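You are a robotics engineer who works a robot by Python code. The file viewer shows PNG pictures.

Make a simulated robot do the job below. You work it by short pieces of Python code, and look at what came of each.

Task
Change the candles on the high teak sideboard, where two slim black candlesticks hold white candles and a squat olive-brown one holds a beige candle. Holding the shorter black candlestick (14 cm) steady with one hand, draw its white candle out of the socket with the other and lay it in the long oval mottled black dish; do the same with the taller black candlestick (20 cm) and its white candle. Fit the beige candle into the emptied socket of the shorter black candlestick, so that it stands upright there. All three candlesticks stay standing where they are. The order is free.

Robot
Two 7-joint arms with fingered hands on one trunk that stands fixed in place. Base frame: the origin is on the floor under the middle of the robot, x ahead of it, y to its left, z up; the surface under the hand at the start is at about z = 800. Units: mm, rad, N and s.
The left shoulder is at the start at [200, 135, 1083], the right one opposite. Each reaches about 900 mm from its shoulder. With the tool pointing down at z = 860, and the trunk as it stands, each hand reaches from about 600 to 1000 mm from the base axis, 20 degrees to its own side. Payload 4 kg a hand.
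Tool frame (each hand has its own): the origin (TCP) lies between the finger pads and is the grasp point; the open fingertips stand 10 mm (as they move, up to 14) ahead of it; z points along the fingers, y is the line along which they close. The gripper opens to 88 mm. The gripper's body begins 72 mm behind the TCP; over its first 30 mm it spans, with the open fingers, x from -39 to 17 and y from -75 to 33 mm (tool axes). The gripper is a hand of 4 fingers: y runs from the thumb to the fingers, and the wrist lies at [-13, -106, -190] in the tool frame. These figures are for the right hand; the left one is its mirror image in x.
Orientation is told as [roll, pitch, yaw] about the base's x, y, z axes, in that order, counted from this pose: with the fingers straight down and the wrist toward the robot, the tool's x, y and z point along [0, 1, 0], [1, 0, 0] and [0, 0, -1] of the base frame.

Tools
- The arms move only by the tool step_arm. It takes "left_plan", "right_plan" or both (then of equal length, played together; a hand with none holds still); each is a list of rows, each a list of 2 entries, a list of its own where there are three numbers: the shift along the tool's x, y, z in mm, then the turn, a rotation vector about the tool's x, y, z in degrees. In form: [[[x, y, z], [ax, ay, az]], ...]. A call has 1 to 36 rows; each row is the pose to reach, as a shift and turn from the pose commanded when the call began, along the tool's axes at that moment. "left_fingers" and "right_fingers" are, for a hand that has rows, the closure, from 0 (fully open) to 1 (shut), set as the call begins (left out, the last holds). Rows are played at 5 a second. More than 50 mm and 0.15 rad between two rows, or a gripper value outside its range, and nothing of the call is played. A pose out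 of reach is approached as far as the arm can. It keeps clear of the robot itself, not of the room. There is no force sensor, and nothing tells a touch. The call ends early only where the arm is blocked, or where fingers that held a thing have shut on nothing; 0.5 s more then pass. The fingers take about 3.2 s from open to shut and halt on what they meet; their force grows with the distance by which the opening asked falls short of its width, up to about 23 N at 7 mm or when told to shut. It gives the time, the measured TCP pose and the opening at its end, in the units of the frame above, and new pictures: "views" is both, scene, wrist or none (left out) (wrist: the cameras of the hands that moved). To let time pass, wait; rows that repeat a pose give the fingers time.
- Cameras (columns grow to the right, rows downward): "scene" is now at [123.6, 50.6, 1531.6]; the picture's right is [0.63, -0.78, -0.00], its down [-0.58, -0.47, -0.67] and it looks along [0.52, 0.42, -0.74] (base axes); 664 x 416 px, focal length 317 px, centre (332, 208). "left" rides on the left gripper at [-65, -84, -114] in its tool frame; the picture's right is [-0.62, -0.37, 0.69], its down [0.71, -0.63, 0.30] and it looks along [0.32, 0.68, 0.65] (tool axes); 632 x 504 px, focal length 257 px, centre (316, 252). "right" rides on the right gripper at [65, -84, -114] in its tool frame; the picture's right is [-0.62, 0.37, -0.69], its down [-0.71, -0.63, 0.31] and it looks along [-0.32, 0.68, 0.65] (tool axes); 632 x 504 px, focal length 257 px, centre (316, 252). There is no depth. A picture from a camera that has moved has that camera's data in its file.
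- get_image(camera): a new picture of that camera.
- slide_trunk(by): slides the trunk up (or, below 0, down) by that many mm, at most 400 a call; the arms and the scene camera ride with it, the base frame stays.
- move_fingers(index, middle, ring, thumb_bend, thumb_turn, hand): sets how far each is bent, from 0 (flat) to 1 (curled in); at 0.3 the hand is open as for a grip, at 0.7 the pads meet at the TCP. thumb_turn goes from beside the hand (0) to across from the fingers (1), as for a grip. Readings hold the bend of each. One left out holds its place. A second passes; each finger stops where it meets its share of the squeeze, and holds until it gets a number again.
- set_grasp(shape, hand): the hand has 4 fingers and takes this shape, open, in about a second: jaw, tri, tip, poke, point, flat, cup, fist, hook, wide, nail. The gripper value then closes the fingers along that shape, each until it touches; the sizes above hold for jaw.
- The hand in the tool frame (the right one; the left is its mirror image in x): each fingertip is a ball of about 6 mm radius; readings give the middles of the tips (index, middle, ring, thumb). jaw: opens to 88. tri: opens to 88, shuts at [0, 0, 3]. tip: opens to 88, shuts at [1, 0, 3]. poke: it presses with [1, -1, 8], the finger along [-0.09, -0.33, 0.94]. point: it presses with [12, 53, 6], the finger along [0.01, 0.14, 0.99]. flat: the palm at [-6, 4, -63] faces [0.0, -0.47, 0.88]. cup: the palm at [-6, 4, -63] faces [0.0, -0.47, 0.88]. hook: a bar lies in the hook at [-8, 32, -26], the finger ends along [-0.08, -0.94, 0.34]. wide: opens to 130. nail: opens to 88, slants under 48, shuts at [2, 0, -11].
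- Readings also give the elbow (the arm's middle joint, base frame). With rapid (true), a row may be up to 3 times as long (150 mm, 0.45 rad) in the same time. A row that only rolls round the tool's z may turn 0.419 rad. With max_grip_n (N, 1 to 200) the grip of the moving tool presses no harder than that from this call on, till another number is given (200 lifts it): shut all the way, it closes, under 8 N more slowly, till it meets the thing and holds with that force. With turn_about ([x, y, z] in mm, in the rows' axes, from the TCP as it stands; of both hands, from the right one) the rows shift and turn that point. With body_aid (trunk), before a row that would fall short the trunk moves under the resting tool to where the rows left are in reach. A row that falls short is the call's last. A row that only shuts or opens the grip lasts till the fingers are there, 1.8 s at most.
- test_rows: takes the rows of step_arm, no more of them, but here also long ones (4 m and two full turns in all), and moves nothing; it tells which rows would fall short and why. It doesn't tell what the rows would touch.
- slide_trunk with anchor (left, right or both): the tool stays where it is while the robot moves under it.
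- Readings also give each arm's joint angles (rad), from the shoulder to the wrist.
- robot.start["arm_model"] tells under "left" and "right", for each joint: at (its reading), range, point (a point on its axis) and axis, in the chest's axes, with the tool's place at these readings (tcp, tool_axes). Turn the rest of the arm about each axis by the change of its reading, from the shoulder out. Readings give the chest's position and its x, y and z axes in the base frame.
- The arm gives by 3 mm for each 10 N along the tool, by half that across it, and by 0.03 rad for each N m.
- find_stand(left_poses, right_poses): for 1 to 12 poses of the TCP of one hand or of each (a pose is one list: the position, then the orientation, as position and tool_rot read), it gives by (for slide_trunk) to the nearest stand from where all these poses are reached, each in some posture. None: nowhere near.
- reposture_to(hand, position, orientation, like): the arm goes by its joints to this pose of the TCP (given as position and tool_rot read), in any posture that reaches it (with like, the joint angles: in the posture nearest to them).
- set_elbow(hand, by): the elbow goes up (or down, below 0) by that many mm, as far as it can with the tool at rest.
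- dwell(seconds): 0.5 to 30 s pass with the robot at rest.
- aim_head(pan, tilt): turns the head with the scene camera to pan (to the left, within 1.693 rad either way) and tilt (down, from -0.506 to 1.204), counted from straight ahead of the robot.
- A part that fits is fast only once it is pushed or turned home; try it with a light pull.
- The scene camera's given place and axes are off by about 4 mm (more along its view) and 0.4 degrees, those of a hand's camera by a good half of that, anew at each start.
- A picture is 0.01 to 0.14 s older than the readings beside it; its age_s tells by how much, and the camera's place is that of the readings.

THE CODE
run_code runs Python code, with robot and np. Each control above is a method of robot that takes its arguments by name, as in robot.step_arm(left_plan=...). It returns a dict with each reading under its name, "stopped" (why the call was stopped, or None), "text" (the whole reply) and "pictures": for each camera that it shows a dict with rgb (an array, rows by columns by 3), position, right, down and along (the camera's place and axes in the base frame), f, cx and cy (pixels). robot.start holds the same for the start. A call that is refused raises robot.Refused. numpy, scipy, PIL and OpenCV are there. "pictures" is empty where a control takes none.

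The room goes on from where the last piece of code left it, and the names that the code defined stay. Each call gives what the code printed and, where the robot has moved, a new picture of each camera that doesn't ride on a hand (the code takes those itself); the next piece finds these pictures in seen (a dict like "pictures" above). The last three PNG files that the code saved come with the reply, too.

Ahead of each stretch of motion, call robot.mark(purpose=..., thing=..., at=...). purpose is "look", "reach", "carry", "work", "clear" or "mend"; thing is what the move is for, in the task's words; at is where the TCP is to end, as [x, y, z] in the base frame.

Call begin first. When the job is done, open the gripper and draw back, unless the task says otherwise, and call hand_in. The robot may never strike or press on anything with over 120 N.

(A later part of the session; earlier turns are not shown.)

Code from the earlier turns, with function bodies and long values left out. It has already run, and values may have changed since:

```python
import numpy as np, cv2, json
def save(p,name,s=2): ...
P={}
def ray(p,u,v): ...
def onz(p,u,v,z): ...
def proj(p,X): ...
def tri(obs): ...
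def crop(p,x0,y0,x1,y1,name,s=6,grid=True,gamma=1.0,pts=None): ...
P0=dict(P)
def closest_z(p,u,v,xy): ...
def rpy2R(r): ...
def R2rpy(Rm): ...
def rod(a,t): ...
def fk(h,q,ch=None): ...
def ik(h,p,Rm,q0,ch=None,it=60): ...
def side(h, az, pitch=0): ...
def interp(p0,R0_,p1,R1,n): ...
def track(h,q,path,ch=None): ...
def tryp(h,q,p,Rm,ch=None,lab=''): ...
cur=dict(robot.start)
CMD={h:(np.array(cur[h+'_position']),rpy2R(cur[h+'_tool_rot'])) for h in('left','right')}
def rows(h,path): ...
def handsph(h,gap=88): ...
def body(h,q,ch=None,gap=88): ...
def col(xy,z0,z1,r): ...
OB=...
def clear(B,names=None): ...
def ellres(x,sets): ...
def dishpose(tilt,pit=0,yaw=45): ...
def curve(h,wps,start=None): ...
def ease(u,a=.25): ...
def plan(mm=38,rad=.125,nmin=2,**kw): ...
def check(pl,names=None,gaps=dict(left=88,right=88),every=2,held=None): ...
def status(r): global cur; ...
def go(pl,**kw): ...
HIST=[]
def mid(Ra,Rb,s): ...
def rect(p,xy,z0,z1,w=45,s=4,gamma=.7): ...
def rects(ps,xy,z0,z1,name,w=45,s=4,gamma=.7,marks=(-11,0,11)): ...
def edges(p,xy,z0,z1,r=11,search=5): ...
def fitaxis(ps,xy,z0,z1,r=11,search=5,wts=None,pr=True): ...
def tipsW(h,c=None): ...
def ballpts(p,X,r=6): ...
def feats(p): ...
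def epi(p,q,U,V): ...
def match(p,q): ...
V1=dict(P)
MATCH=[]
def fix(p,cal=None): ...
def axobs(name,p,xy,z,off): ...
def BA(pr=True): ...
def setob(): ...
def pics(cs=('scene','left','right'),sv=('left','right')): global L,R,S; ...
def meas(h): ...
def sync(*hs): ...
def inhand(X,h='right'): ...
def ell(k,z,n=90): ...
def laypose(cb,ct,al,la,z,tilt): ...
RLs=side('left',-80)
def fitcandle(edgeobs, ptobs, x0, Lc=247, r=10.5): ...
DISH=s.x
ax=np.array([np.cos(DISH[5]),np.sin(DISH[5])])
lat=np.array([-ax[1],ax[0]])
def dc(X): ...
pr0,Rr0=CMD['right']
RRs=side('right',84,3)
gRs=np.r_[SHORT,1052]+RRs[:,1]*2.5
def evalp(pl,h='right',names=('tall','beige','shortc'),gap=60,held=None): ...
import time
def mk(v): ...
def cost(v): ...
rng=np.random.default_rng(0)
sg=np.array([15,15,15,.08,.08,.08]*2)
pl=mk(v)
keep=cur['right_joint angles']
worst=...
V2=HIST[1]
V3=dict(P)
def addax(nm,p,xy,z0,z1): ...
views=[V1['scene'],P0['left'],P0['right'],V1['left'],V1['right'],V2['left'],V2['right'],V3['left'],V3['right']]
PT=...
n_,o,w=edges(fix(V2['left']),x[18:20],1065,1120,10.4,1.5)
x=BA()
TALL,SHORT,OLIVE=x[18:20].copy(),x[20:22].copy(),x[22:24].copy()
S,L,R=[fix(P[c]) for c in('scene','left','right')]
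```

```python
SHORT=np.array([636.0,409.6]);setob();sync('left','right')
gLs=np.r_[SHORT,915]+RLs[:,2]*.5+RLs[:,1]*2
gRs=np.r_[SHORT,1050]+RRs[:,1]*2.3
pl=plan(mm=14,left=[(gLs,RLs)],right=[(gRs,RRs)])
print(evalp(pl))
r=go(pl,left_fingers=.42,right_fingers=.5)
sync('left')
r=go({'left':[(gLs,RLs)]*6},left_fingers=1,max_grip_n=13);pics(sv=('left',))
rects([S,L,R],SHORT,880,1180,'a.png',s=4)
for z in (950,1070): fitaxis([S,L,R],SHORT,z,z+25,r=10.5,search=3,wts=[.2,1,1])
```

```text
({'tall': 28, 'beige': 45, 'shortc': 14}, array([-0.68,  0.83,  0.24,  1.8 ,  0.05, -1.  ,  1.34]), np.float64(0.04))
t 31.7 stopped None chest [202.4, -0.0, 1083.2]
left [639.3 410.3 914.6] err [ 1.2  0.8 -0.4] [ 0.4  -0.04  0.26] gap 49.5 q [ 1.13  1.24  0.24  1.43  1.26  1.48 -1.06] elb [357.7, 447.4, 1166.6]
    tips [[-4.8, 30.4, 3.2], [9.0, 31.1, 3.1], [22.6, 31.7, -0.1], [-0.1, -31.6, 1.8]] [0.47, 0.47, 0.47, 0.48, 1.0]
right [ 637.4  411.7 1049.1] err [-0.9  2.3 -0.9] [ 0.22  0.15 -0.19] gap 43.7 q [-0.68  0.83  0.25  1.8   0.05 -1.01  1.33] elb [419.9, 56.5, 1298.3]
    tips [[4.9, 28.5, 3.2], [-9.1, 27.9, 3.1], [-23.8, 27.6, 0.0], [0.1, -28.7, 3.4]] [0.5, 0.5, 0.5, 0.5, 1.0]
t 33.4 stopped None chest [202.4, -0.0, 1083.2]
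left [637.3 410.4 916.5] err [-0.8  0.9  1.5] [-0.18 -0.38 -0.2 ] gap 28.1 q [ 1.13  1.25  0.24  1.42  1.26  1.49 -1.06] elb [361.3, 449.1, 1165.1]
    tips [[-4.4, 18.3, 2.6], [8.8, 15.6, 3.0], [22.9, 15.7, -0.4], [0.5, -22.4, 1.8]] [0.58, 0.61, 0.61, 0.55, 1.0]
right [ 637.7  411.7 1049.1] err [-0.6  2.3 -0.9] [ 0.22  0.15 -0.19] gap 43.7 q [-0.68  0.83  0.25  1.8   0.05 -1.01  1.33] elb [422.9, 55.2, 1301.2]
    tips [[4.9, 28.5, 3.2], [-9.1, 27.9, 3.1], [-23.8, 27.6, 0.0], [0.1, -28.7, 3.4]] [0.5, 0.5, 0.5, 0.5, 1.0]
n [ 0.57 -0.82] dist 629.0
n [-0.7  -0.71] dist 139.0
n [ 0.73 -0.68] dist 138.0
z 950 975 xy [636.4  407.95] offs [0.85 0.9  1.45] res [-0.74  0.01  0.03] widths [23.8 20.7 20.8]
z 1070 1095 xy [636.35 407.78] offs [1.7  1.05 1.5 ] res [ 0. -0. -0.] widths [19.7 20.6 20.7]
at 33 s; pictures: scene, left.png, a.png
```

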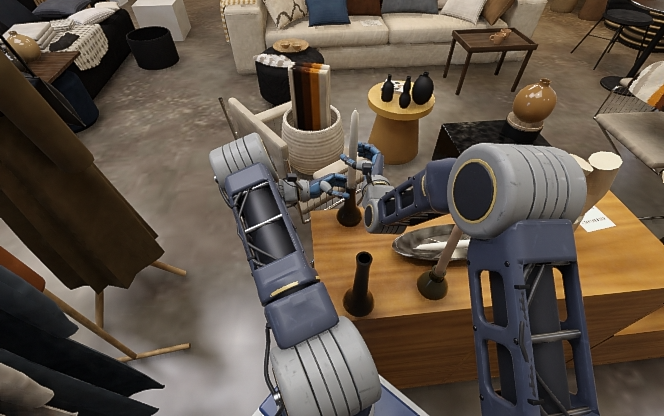

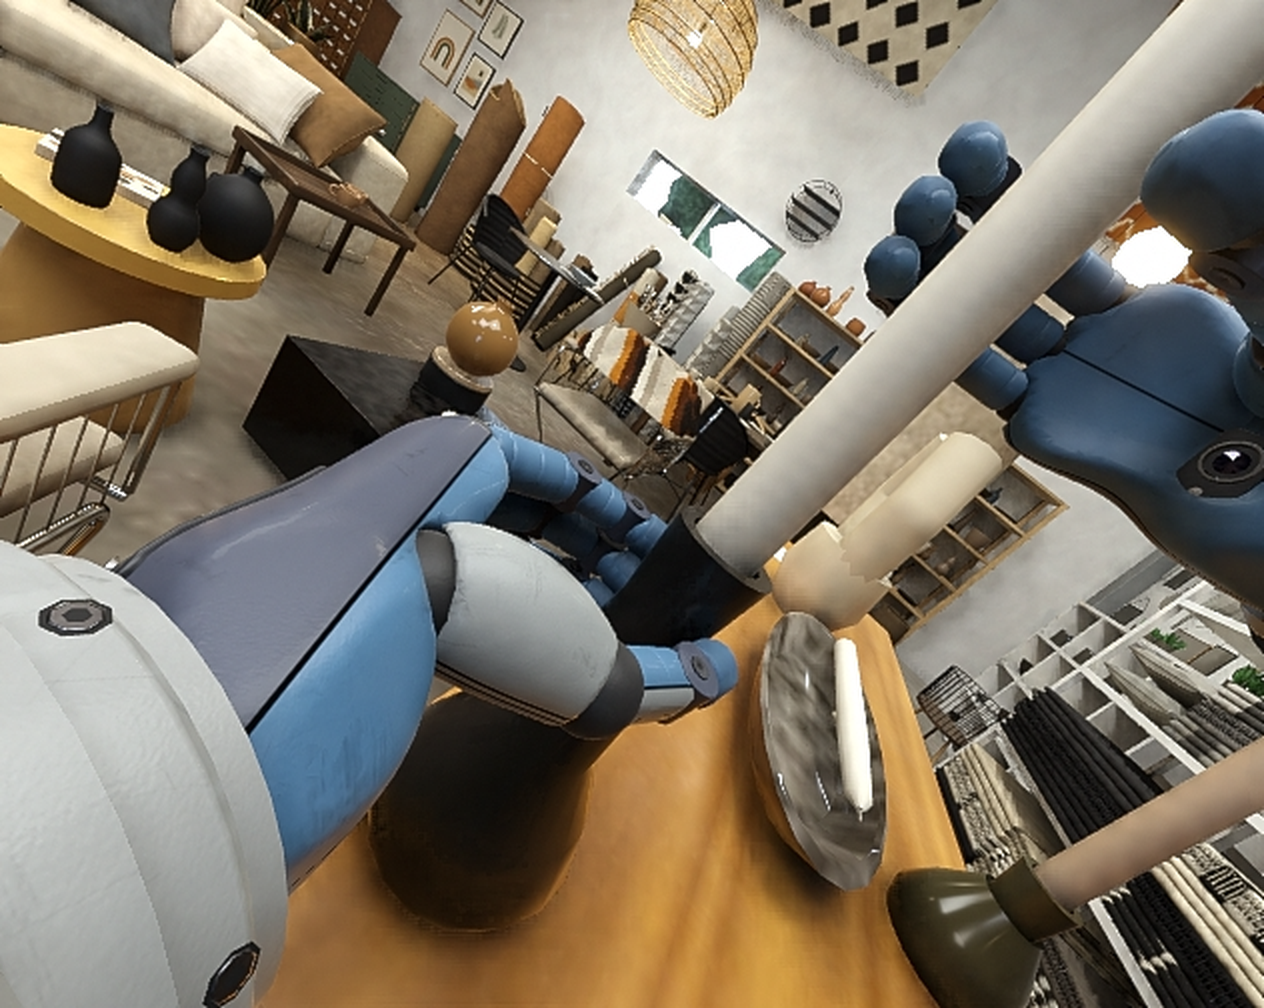

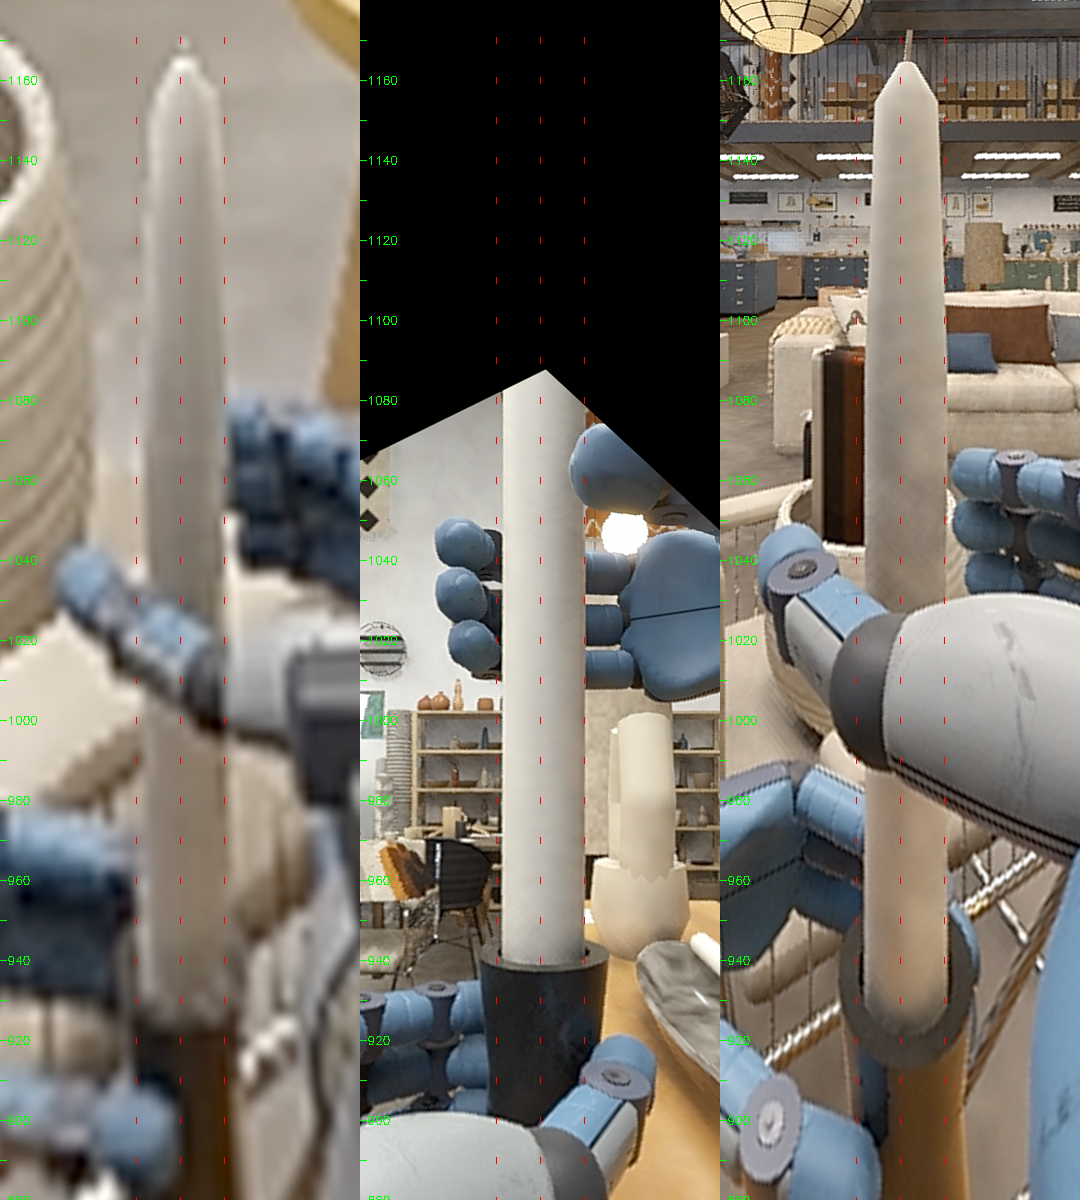

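```python
sync('right')
gRs=np.r_[636.35,408.0,1049]+RRs[:,1]*2.0+RRs[:,2]*.5
r=go({'right':[(gRs,RRs)]*7},right_fingers=1,max_grip_n=12);pics(sv=('left','right'))
rects([S,L,R],SHORT,880,1180,'a.png',s=4)
for z in (950,1070): a_=fitaxis([S,L,R],SHORT,z,z+25,r=10.5,search=3,wts=[.2,1,1]);print(inhand(np.r_[a_,1049]),inhand(np.r_[a_,915],'left'))
```

```text
t 35.3 stopped None chest [202.4, -0.0, 1083.2]
left [637.5 410.7 916.5] err [-0.6  1.2  1.5] [-0.18 -0.38 -0.2 ] gap 25.2 q [ 1.13  1.25  0.24  1.42  1.26  1.49 -1.06] elb [361.3, 449.1, 1165.1]
    tips [[-4.3, 18.2, 3.1], [10.1, 15.9, 3.4], [23.1, 16.1, 1.1], [0.5, -22.4, 1.8]] [0.59, 0.61, 0.61, 0.55, 1.0]
right [ 640.1  407.1 1048.8] err [ 1.7 -1.2 -0.2] [-0.16 -0.21  0.33] gap 15.3 q [-0.67  0.82  0.25  1.81  0.04 -1.    1.33] elb [420.5, 52.4, 1302.2]
    tips [[4.9, 11.2, 3.6], [-8.8, 12.4, 3.5], [-22.9, 12.7, -0.6], [-0.1, -17.6, 3.6]] [0.66, 0.65, 0.64, 0.61, 1.0]
n [ 0.57 -0.82] dist 629.0
n [-0.7  -0.71] dist 139.0
n [ 0.74 -0.67] dist 141.0
z 950 975 xy [635.65 408.61] offs [0.7  0.95 0.4 ] res [ 0.08 -0.   -0.  ] widths [23.9 20.8 20.7]
[ 0.28 -4.58  1.05] [ 1.49 -2.19  1.74]
z 1070 1095 xy [636.36 408.32] offs [1.95 0.65 1.1 ] res [ 0.69 -0.01 -0.03] widths [19.  20.6 20.7]
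[ 0.26 -3.84  0.83] [ 1.5  -1.54  2.15]
at 35 s; pictures: scene, left.png, right.png, a.png
```

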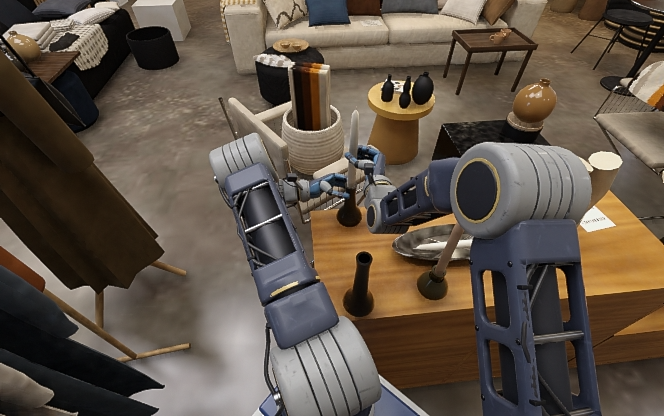

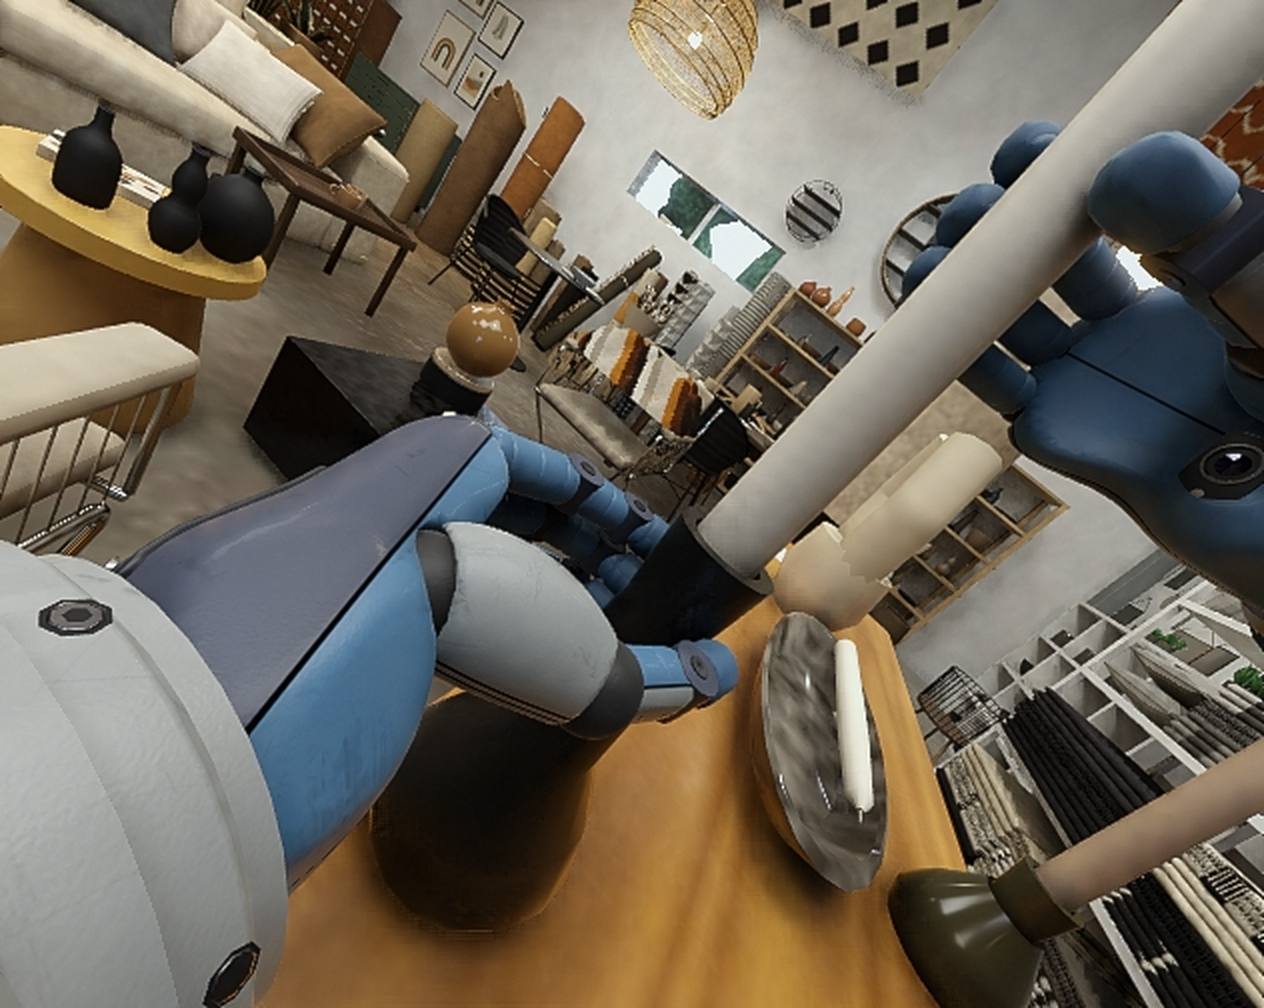

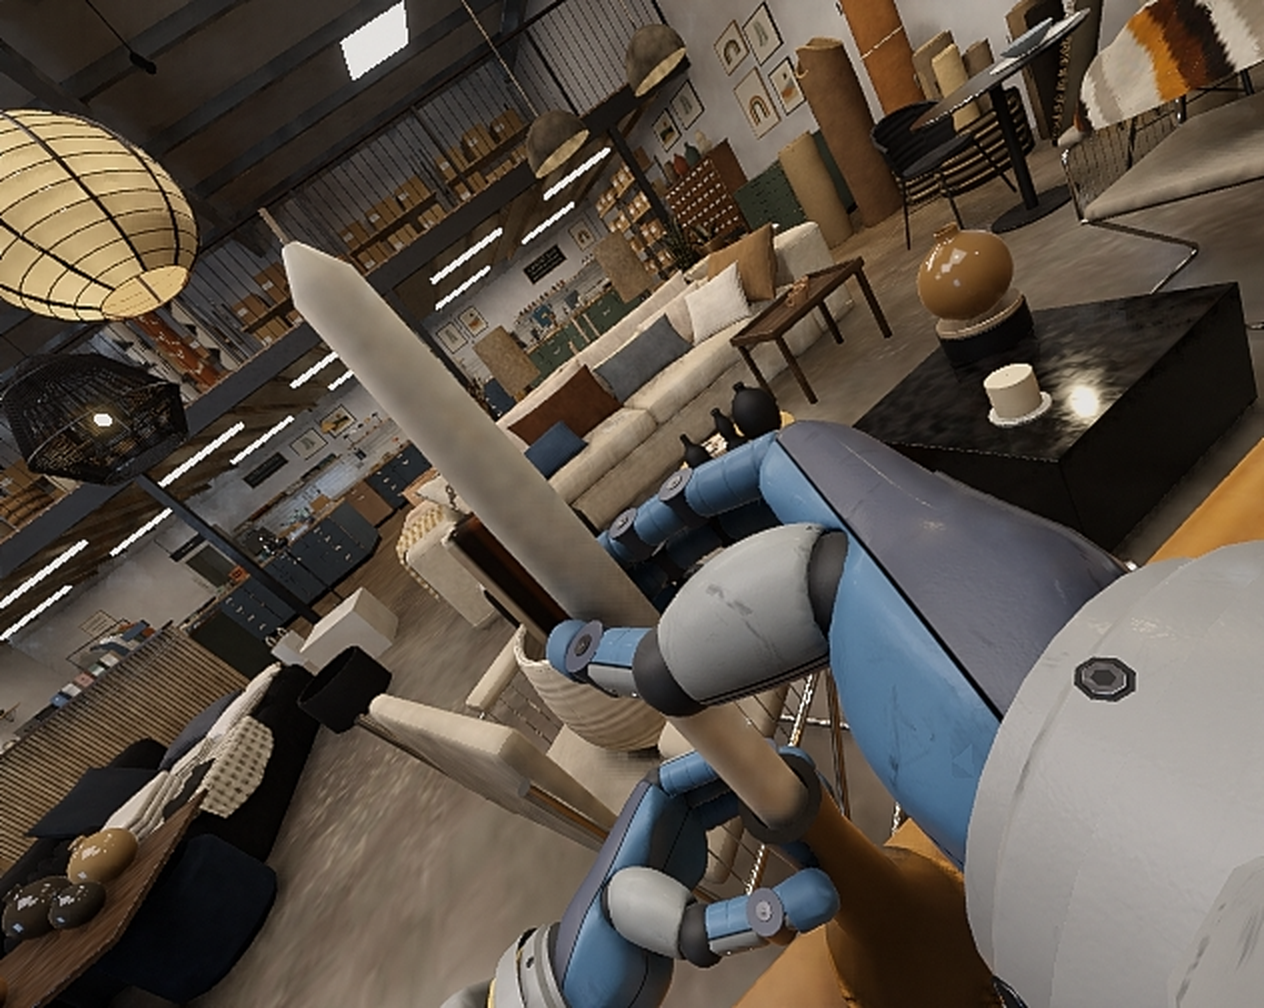

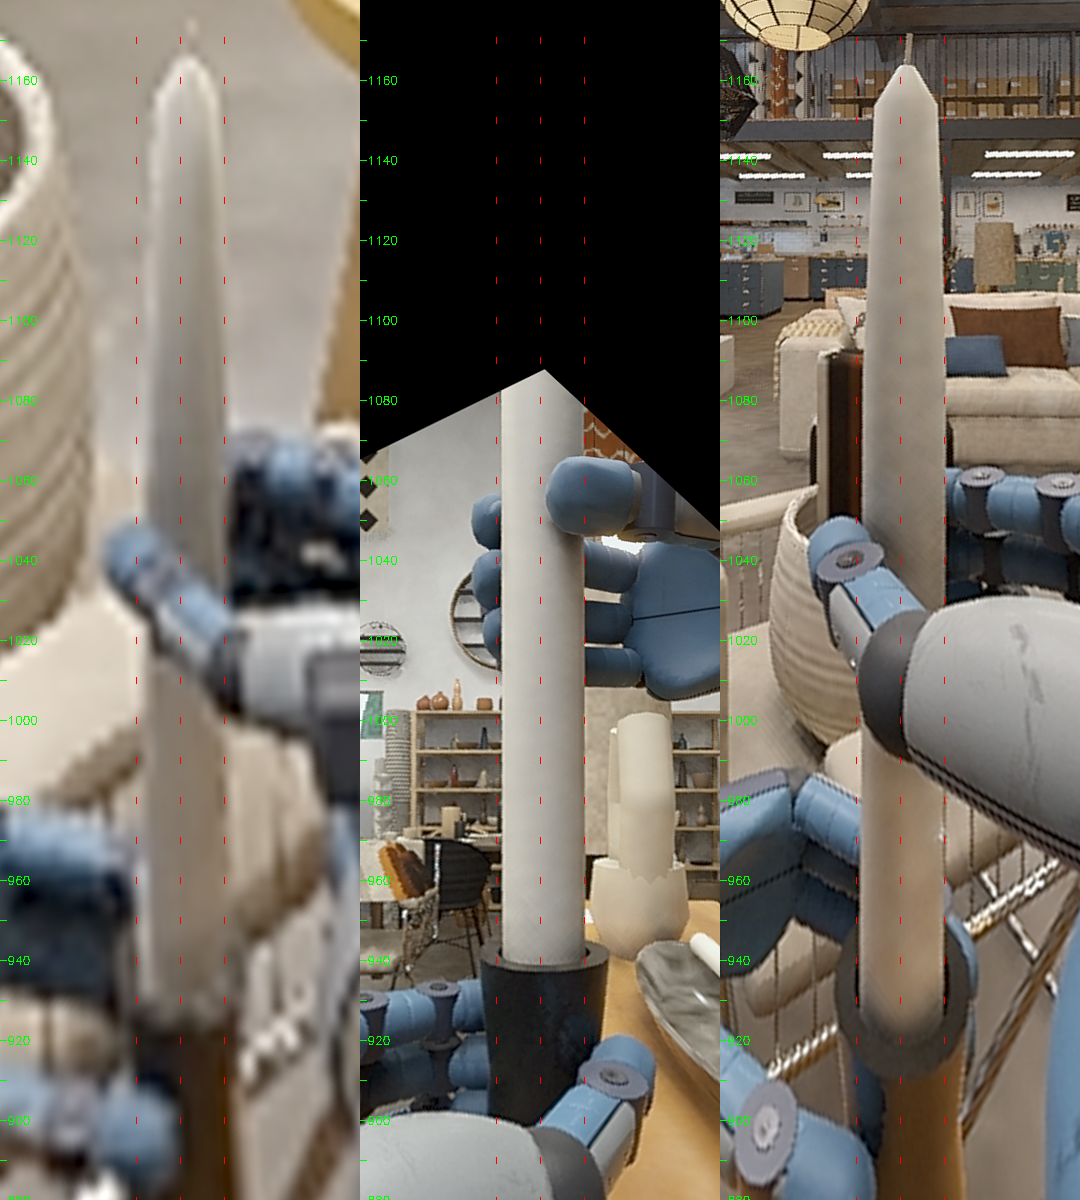

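```python
p0,Rm=CMD['right'];pPull=p0.copy()
robot.mark(purpose='work',thing='white candle of the shorter black candlestick',at=[639,408,1099])
Lb,Rb=L,R
r=go({'right':[(p0+[0,0,z],Rm) for z in (1.5,3,4)]});pics(sv=())
rects([Lb,L,Rb,R],SHORT,880,1180,'a.png',s=4,w=35)
```

```text
t 36.2 stopped None chest [202.4, -0.0, 1083.2]
left [637.5 410.7 916.5] err [-0.6  1.2  1.5] [-0.18 -0.38 -0.2 ] gap 25.2 q [ 1.13  1.25  0.24  1.42  1.26  1.49 -1.06] elb [361.3, 449.1, 1165.1]
    tips [[-4.3, 18.2, 3.1], [10.1, 15.9, 3.4], [23.1, 16.1, 1.1], [0.3, -22.5, 3.3]] [0.59, 0.61, 0.61, 0.55, 1.0]
right [ 639.9  408.  1052.5] err [ 1.5 -0.3 -0.5] [-0.15 -0.1   0.33] gap 13.6 q [-0.67  0.81  0.25  1.81  0.04 -1.    1.33] elb [419.4, 51.8, 1303.1]
    tips [[5.5, 10.2, 3.3], [-10.2, 10.5, 2.6], [-23.1, 12.1, 0.9], [0.1, -15.6, 1.5]] [0.66, 0.66, 0.65, 0.61, 1.0]
n [-0.7  -0.71] dist 139.0
n [-0.7  -0.71] dist 139.0
n [ 0.74 -0.67] dist 141.0
n [ 0.75 -0.66] dist 140.0
at 36 s; pictures: scene, a.png
```

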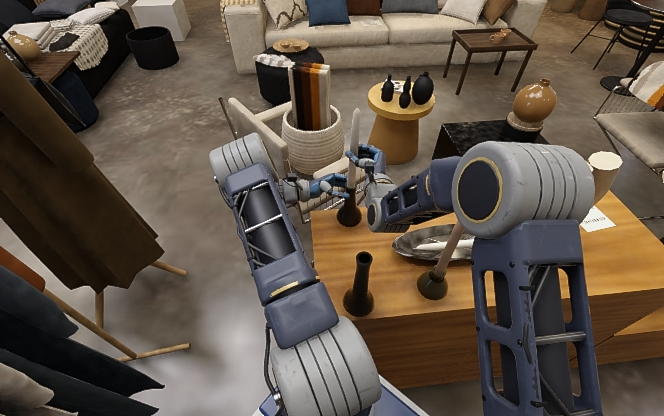

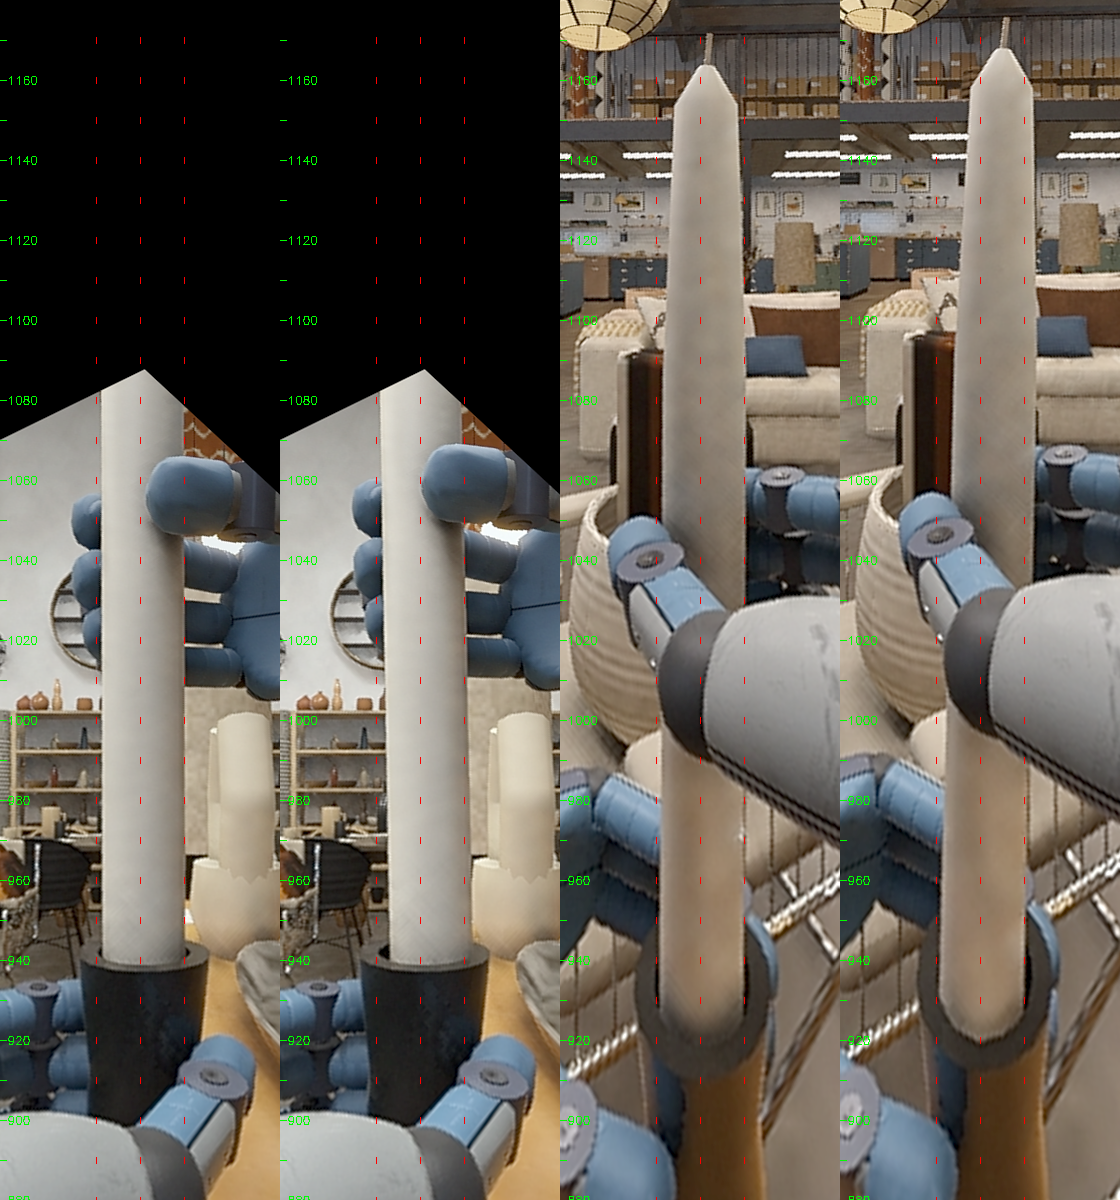

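```python
r=go({'right':[(pPull+[0,0,z],Rm) for z in (8,14,21,29,38,46,52)]});pics(sv=('right',))
rects([S,L,R],SHORT,900,1230,'a.png',s=3.5)
for z in (980,1050): a_=fitaxis([S,L],SHORT,z,z+15,r=10.5,search=5)
```

```text
t 38.2 stopped None chest [202.4, -0.0, 1083.5]
left [637.4 410.7 916.5] err [-0.7  1.2  1.5] [-0.18 -0.38 -0.2 ] gap 25.1 q [ 1.13  1.25  0.24  1.42  1.26  1.49 -1.06] elb [361.3, 449.1, 1165.1]
    tips [[-4.3, 18.2, 3.1], [10.1, 15.9, 3.4], [23.1, 16.1, 1.1], [0.3, -22.5, 3.3]] [0.59, 0.61, 0.61, 0.55, 1.0]
right [ 640.3  406.8 1100.2] err [ 1.9 -1.5 -0.8] [-0.15 -0.1   0.33] gap 13.6 q [-0.68  0.71  0.24  1.81  0.05 -0.9   1.35] elb [397.9, 36.0, 1329.9]
    tips [[5.5, 10.2, 3.3], [-10.2, 10.5, 2.6], [-23.1, 12.1, 0.9], [0.1, -15.6, 1.5]] [0.66, 0.66, 0.65, 0.61, 1.0]
n [ 0.57 -0.82] dist 629.0
n [-0.7  -0.71] dist 139.0
n [ 0.75 -0.66] dist 140.0
z 980 995 xy [634.22 406.86] offs [1.25 3.2 ] res [0. 0.] widths [21.2 20.7]
z 1050 1065 xy [637.08 406.27] offs [3.35 1.6 ] res [-0.  0.] widths [19.6 20.5]
at 38 s; pictures: scene, right.png, a.png
```

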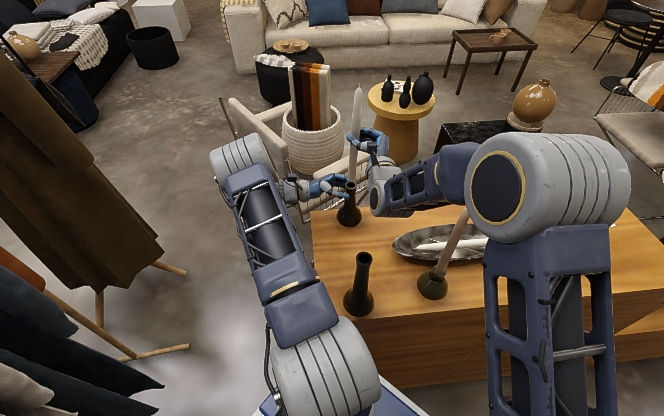

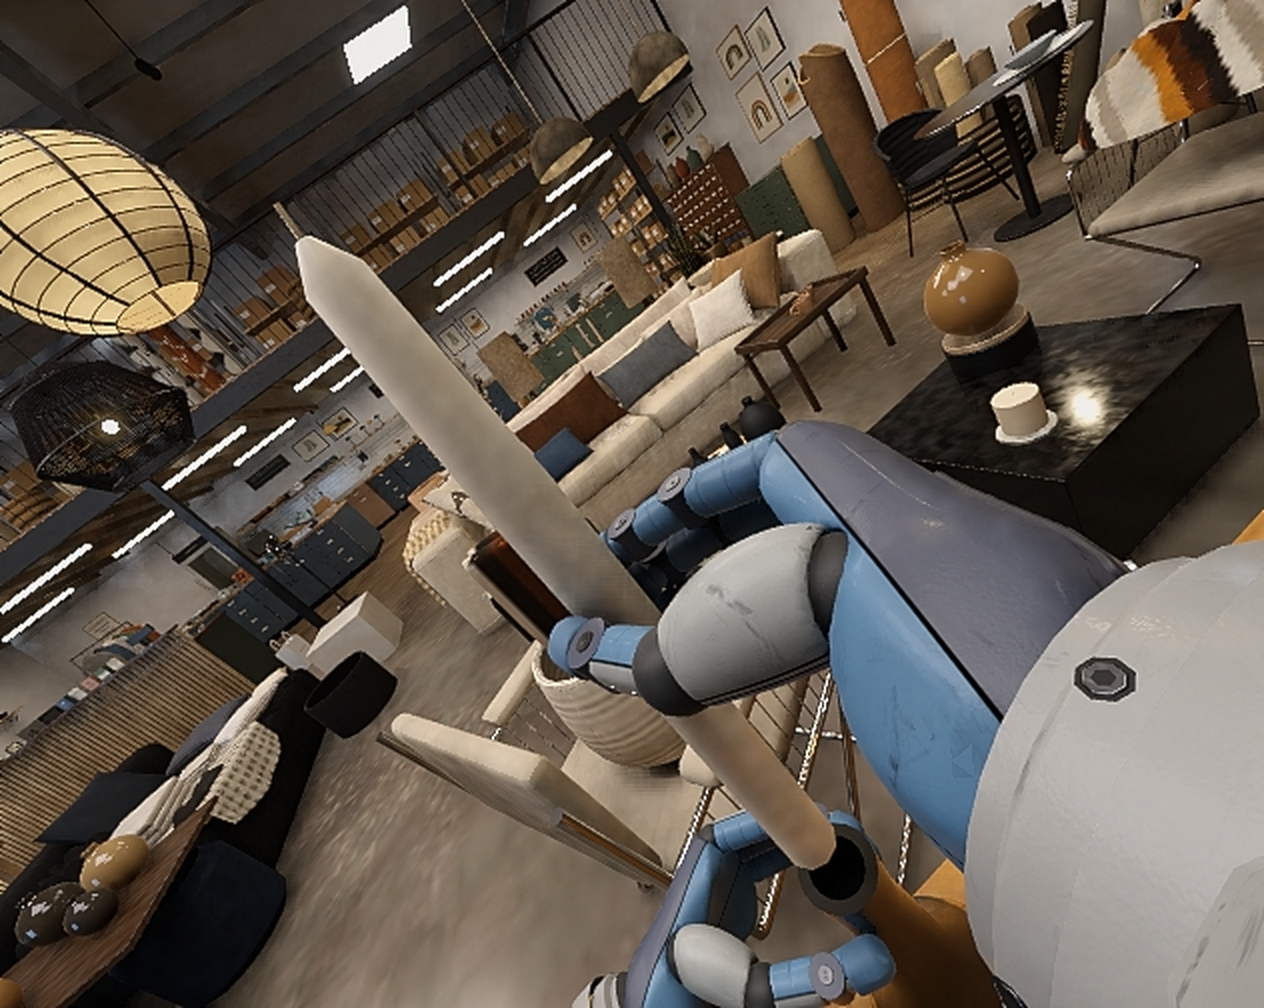

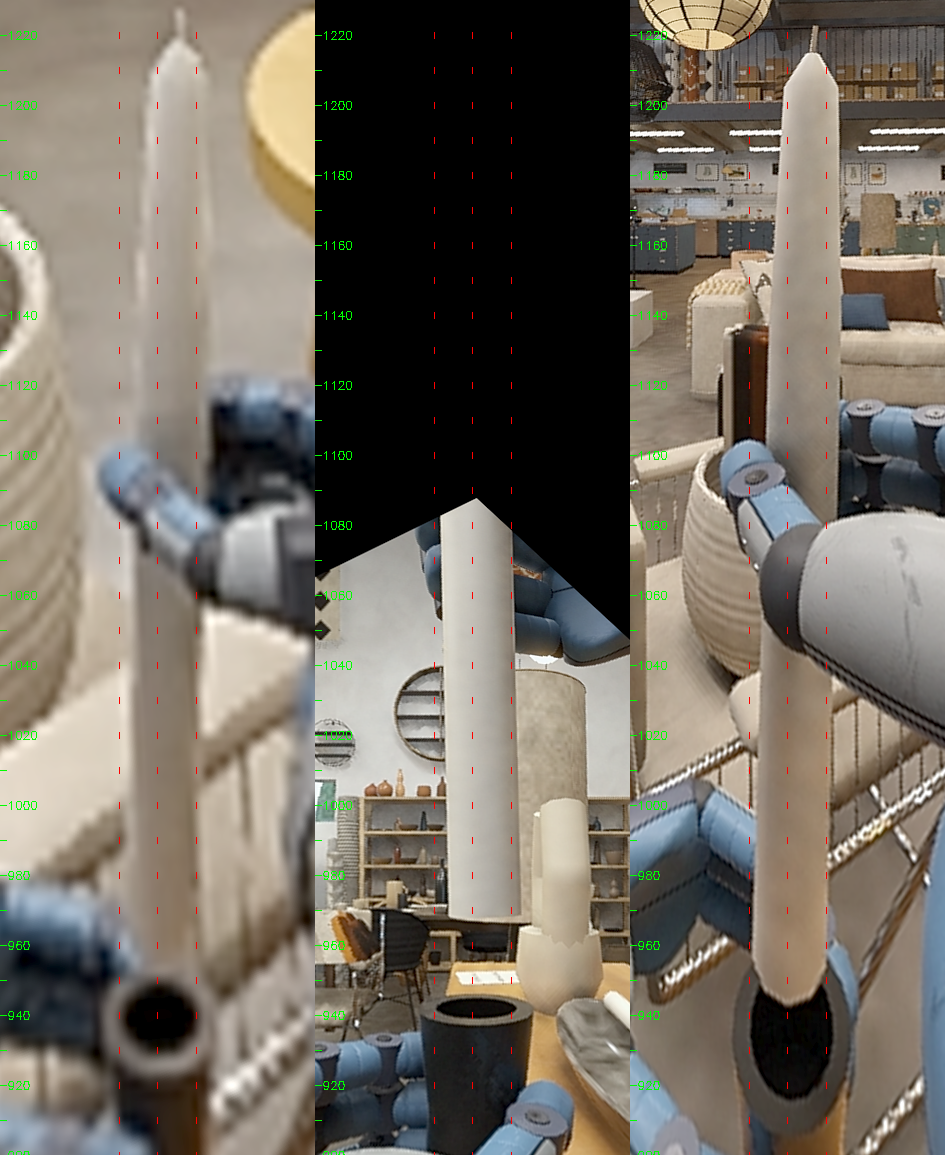

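```python
sync('right');pr0,Rr0=CMD['right']
cb=inhand([634.2,406.6,968.5]);ct=inhand([642.6,406.2,1215.3]);print(cb,ct)
pD,RD=laypose(cb,ct,8,21,842,10)
OB['lhand']=body('left',np.array(cur['left_joint angles']),gap=28)
OB['c1']=np.array([np.r_[DISH[:2]+ax*a-lat*18.5,841,11] for a in np.linspace(-120,130,30)])
def mk(v): return plan(mm=38,rad=.125,nmin=20,right=[(v[:3],rpy2R(v[3:6])),(v[6:9],rpy2R(v[9:12])),(pD+[0,0,28],RD)])
def cost(v):
    pl=mk(v);m,q,dq=evalp(pl,names=('tall','beige','short','lhand','vase'),gap=20,held=(cb,ct))
    return max(0,45-m['beige'])+max(0,35-m['vase'])+max(0,8-m['short'])*3+60*dq+len(pl['right'])*1.5+40*abs(q[2]-0.0)+(100 if q[5]<0 else 0),(len(pl['right']),m,q,dq)
v=np.array([700,308,1120,.83,-.18,-.3,772,162,1040,.25,0,.25]);c,info=cost(v);print(c,info);t0=time.time()
while time.time()-t0<25:
    v2=v+sg*rng.normal(size=12)*(rng.random(12)<.4);c2,i2=cost(v2)
    if c2<c:v,c,info=v2,c2,i2
print(v,c,info)
pl=mk(v);check(pl,names=['tall','beige','short','vase','c1'],gaps=dict(left=28,right=20),every=1,held=(-131,116))
```

```text
[-131.53   -6.31    6.41] [114.9    2.58  -6.67]
78.97552223950292 (28, {'tall': 66, 'beige': 27, 'short': 8, 'lhand': 32, 'vase': 27}, array([-0.42,  0.88, -0.03,  1.52,  0.55,  0.34, -0.92]), np.float64(0.16))
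[ 704.92  358.72 1128.5     1.06   -0.13   -0.21  776.24  199.   1057.69    0.19   -0.03    0.25] 62.87477961929611 (25, {'tall': 67, 'beige': 39, 'short': 8, 'lhand': 32, 'vase': 32}, array([-0.24,  0.89,  0.24,  1.52, -0.06,  0.3 , -0.44]), np.float64(0.11))
rows 25
0 r [ 642.  406. 1101.] [-0.68  0.72  0.24  1.8   0.06 -0.89  1.34] {'short': (11, 47)} LR 31 low 959
1 r [ 646.  404. 1104.] [-0.68  0.7   0.23  1.8   0.08 -0.86  1.31] {'short': (16, 47)} LR 35 low 962
2 r [ 653.  400. 1108.] [-0.69  0.68  0.21  1.79  0.11 -0.81  1.27] {'short': (27, 47)} LR 42 low 967
3 r [ 662.  395. 1114.] [-0.71  0.66  0.18  1.77  0.16 -0.73  1.21] {'short': (42, 47)} LR 55 low 974
4 r [ 673.  387. 1119.] [-0.73  0.63  0.13  1.75  0.21 -0.64  1.13] {} LR 73 low 982
5 r [ 686.  377. 1125.] [-0.76  0.6   0.07  1.72  0.28 -0.54  1.03] {} LR 97 low 991
6 r [ 700.  365. 1128.] [-0.8   0.58 -0.02  1.69  0.35 -0.43  0.92] {} LR 125 low 1000
7 r [ 711.  351. 1128.] [-0.84  0.57 -0.11  1.66  0.41 -0.32  0.82] {} LR 152 low 1007
8 r [ 723.  334. 1125.] [-0.87  0.56 -0.2   1.63  0.43 -0.21  0.73] {} LR 174 low 1013
9 r [ 734.  315. 1120.] [-0.87  0.56 -0.25  1.6   0.4  -0.09  0.67] {} LR 174 low 1018
10 r [ 745.  294. 1113.] [-0.84  0.57 -0.26  1.56  0.34  0.02  0.62] {} LR 177 low 1022
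11 r [ 755.  272. 1105.] [-0.78  0.58 -0.24  1.52  0.27  0.12  0.55] {} LR 180 low 1026
12 r [ 764.  251. 1094.] [-0.71  0.59 -0.2   1.48  0.22  0.22  0.47] {} LR 183 low 1028
13 r [ 771.  231. 1082.] [-0.65  0.61 -0.16  1.45  0.18  0.3   0.38] {} LR 186 low 1028
14 r [ 775.  213. 1070.] [-0.6   0.62 -0.12  1.42  0.14  0.36  0.3 ] {} LR 189 low 1026
15 r [ 776.  198. 1056.] [-0.55  0.64 -0.09  1.41  0.11  0.4   0.21] {} LR 186 low 1021
16 r [ 775.  184. 1038.] [-0.51  0.66 -0.05  1.42  0.09  0.42  0.12] {} LR 172 low 1010
17 r [ 773.  171. 1012.] [-0.46  0.69  0.    1.44  0.07  0.41  0.02] {'vase': (53, 47)} LR 159 low 991
18 r [769. 160. 980.] [-0.4   0.72  0.06  1.46  0.05  0.38 -0.1 ] {'vase': (43, 47)} LR 151 low 965
19 r [764. 150. 949.] [-0.35  0.76  0.12  1.49  0.02  0.36 -0.2 ] {'beige': (54, 31), 'vase': (37, 47)} LR 152 low 936
20 r [759. 143. 921.] [-0.31  0.81  0.16  1.51 -0.    0.33 -0.29] {'beige': (45, 31), 'vase': (34, 47)} LR 161 low 906
21 r [754. 137. 899.] [-0.28  0.84  0.2   1.52 -0.02  0.32 -0.35] {'beige': (41, 31), 'vase': (33, 47), 'c1': (49, 12)} LR 170 low 883
22 r [751. 134. 882.] [-0.26  0.87  0.22  1.52 -0.04  0.3  -0.4 ] {'beige': (39, 31), 'vase': (33, 47), 'c1': (32, 12)} LR 177 low 866
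23 r [748. 132. 872.] [-0.25  0.89  0.24  1.52 -0.05  0.3  -0.43] {'beige': (39, 32), 'vase': (33, 47), 'c1': (23, 12)} LR 183 low 856
24 r [748. 131. 869.] [-0.24  0.89  0.24  1.52 -0.06  0.3  -0.44] {'beige': (39, 32), 'vase': (34, 47), 'c1': (20, 12)} LR 185 low 852
every row is in reach
right fingertips at the last pose, as now bent (base frame): [[749.0, 142.0, 864.0], [760.0, 132.0, 865.0], [771.0, 125.0, 868.0], [735.0, 120.0, 870.0]]
at 38 s; pictures: scene
```

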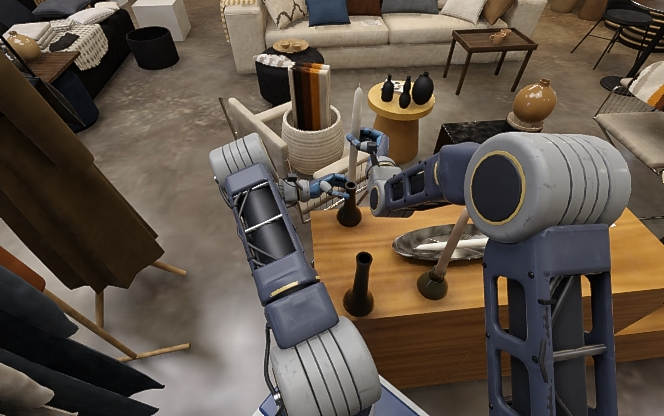

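```python
robot.mark(purpose='carry',thing='white candle of the shorter candlestick, to the oval dish',at=[float(a) for a in pD.round()])
r=go(pl);pics(sv=('right',))
crop(L,360,280,480,450,'a.png',7,gamma=.8)
crop(S,385,190,525,270,'b.png',8,gamma=.8)
p,Rm=meas('right');print(proj(R,p+Rm@ct),proj(L,p+Rm@ct),proj(L,p+Rm@cb),proj(S,p+Rm@ct),proj(S,p+Rm@cb))
```

```text
t 43.6 stopped None chest [202.5, -0.2, 1083.5]
left [637.2 410.5 916.6] err [-0.9  1.   1.6] [-0.19 -0.32 -0.2 ] gap 25.0 q [ 1.13  1.25  0.24  1.42  1.26  1.49 -1.06] elb [356.2, 448.6, 1163.3]
    tips [[-4.3, 18.2, 3.1], [9.6, 16.4, 2.6], [23.0, 15.8, 0.1], [0.3, -22.5, 3.3]] [0.59, 0.61, 0.62, 0.55, 1.0]
right [745.1 130.5 868.7] err [-2.4 -0.7 -0.5] [ 0.23  0.22 -0.32] gap 13.6 q [-0.24  0.88  0.24  1.54 -0.04  0.29 -0.44] elb [488.9, -54.6, 1287.3]
    tips [[5.5, 10.2, 3.3], [-10.2, 10.5, 2.6], [-23.1, 12.1, 0.9], [0.1, -15.6, 1.5]] [0.67, 0.66, 0.65, 0.61, 1.0]
[151.15 125.6 ] [424.55 366.4 ] [419.61 303.56] [415.37 230.6 ] [504.27 223.76]
at 44 s; pictures: scene, right.png, a.png, b.png
```

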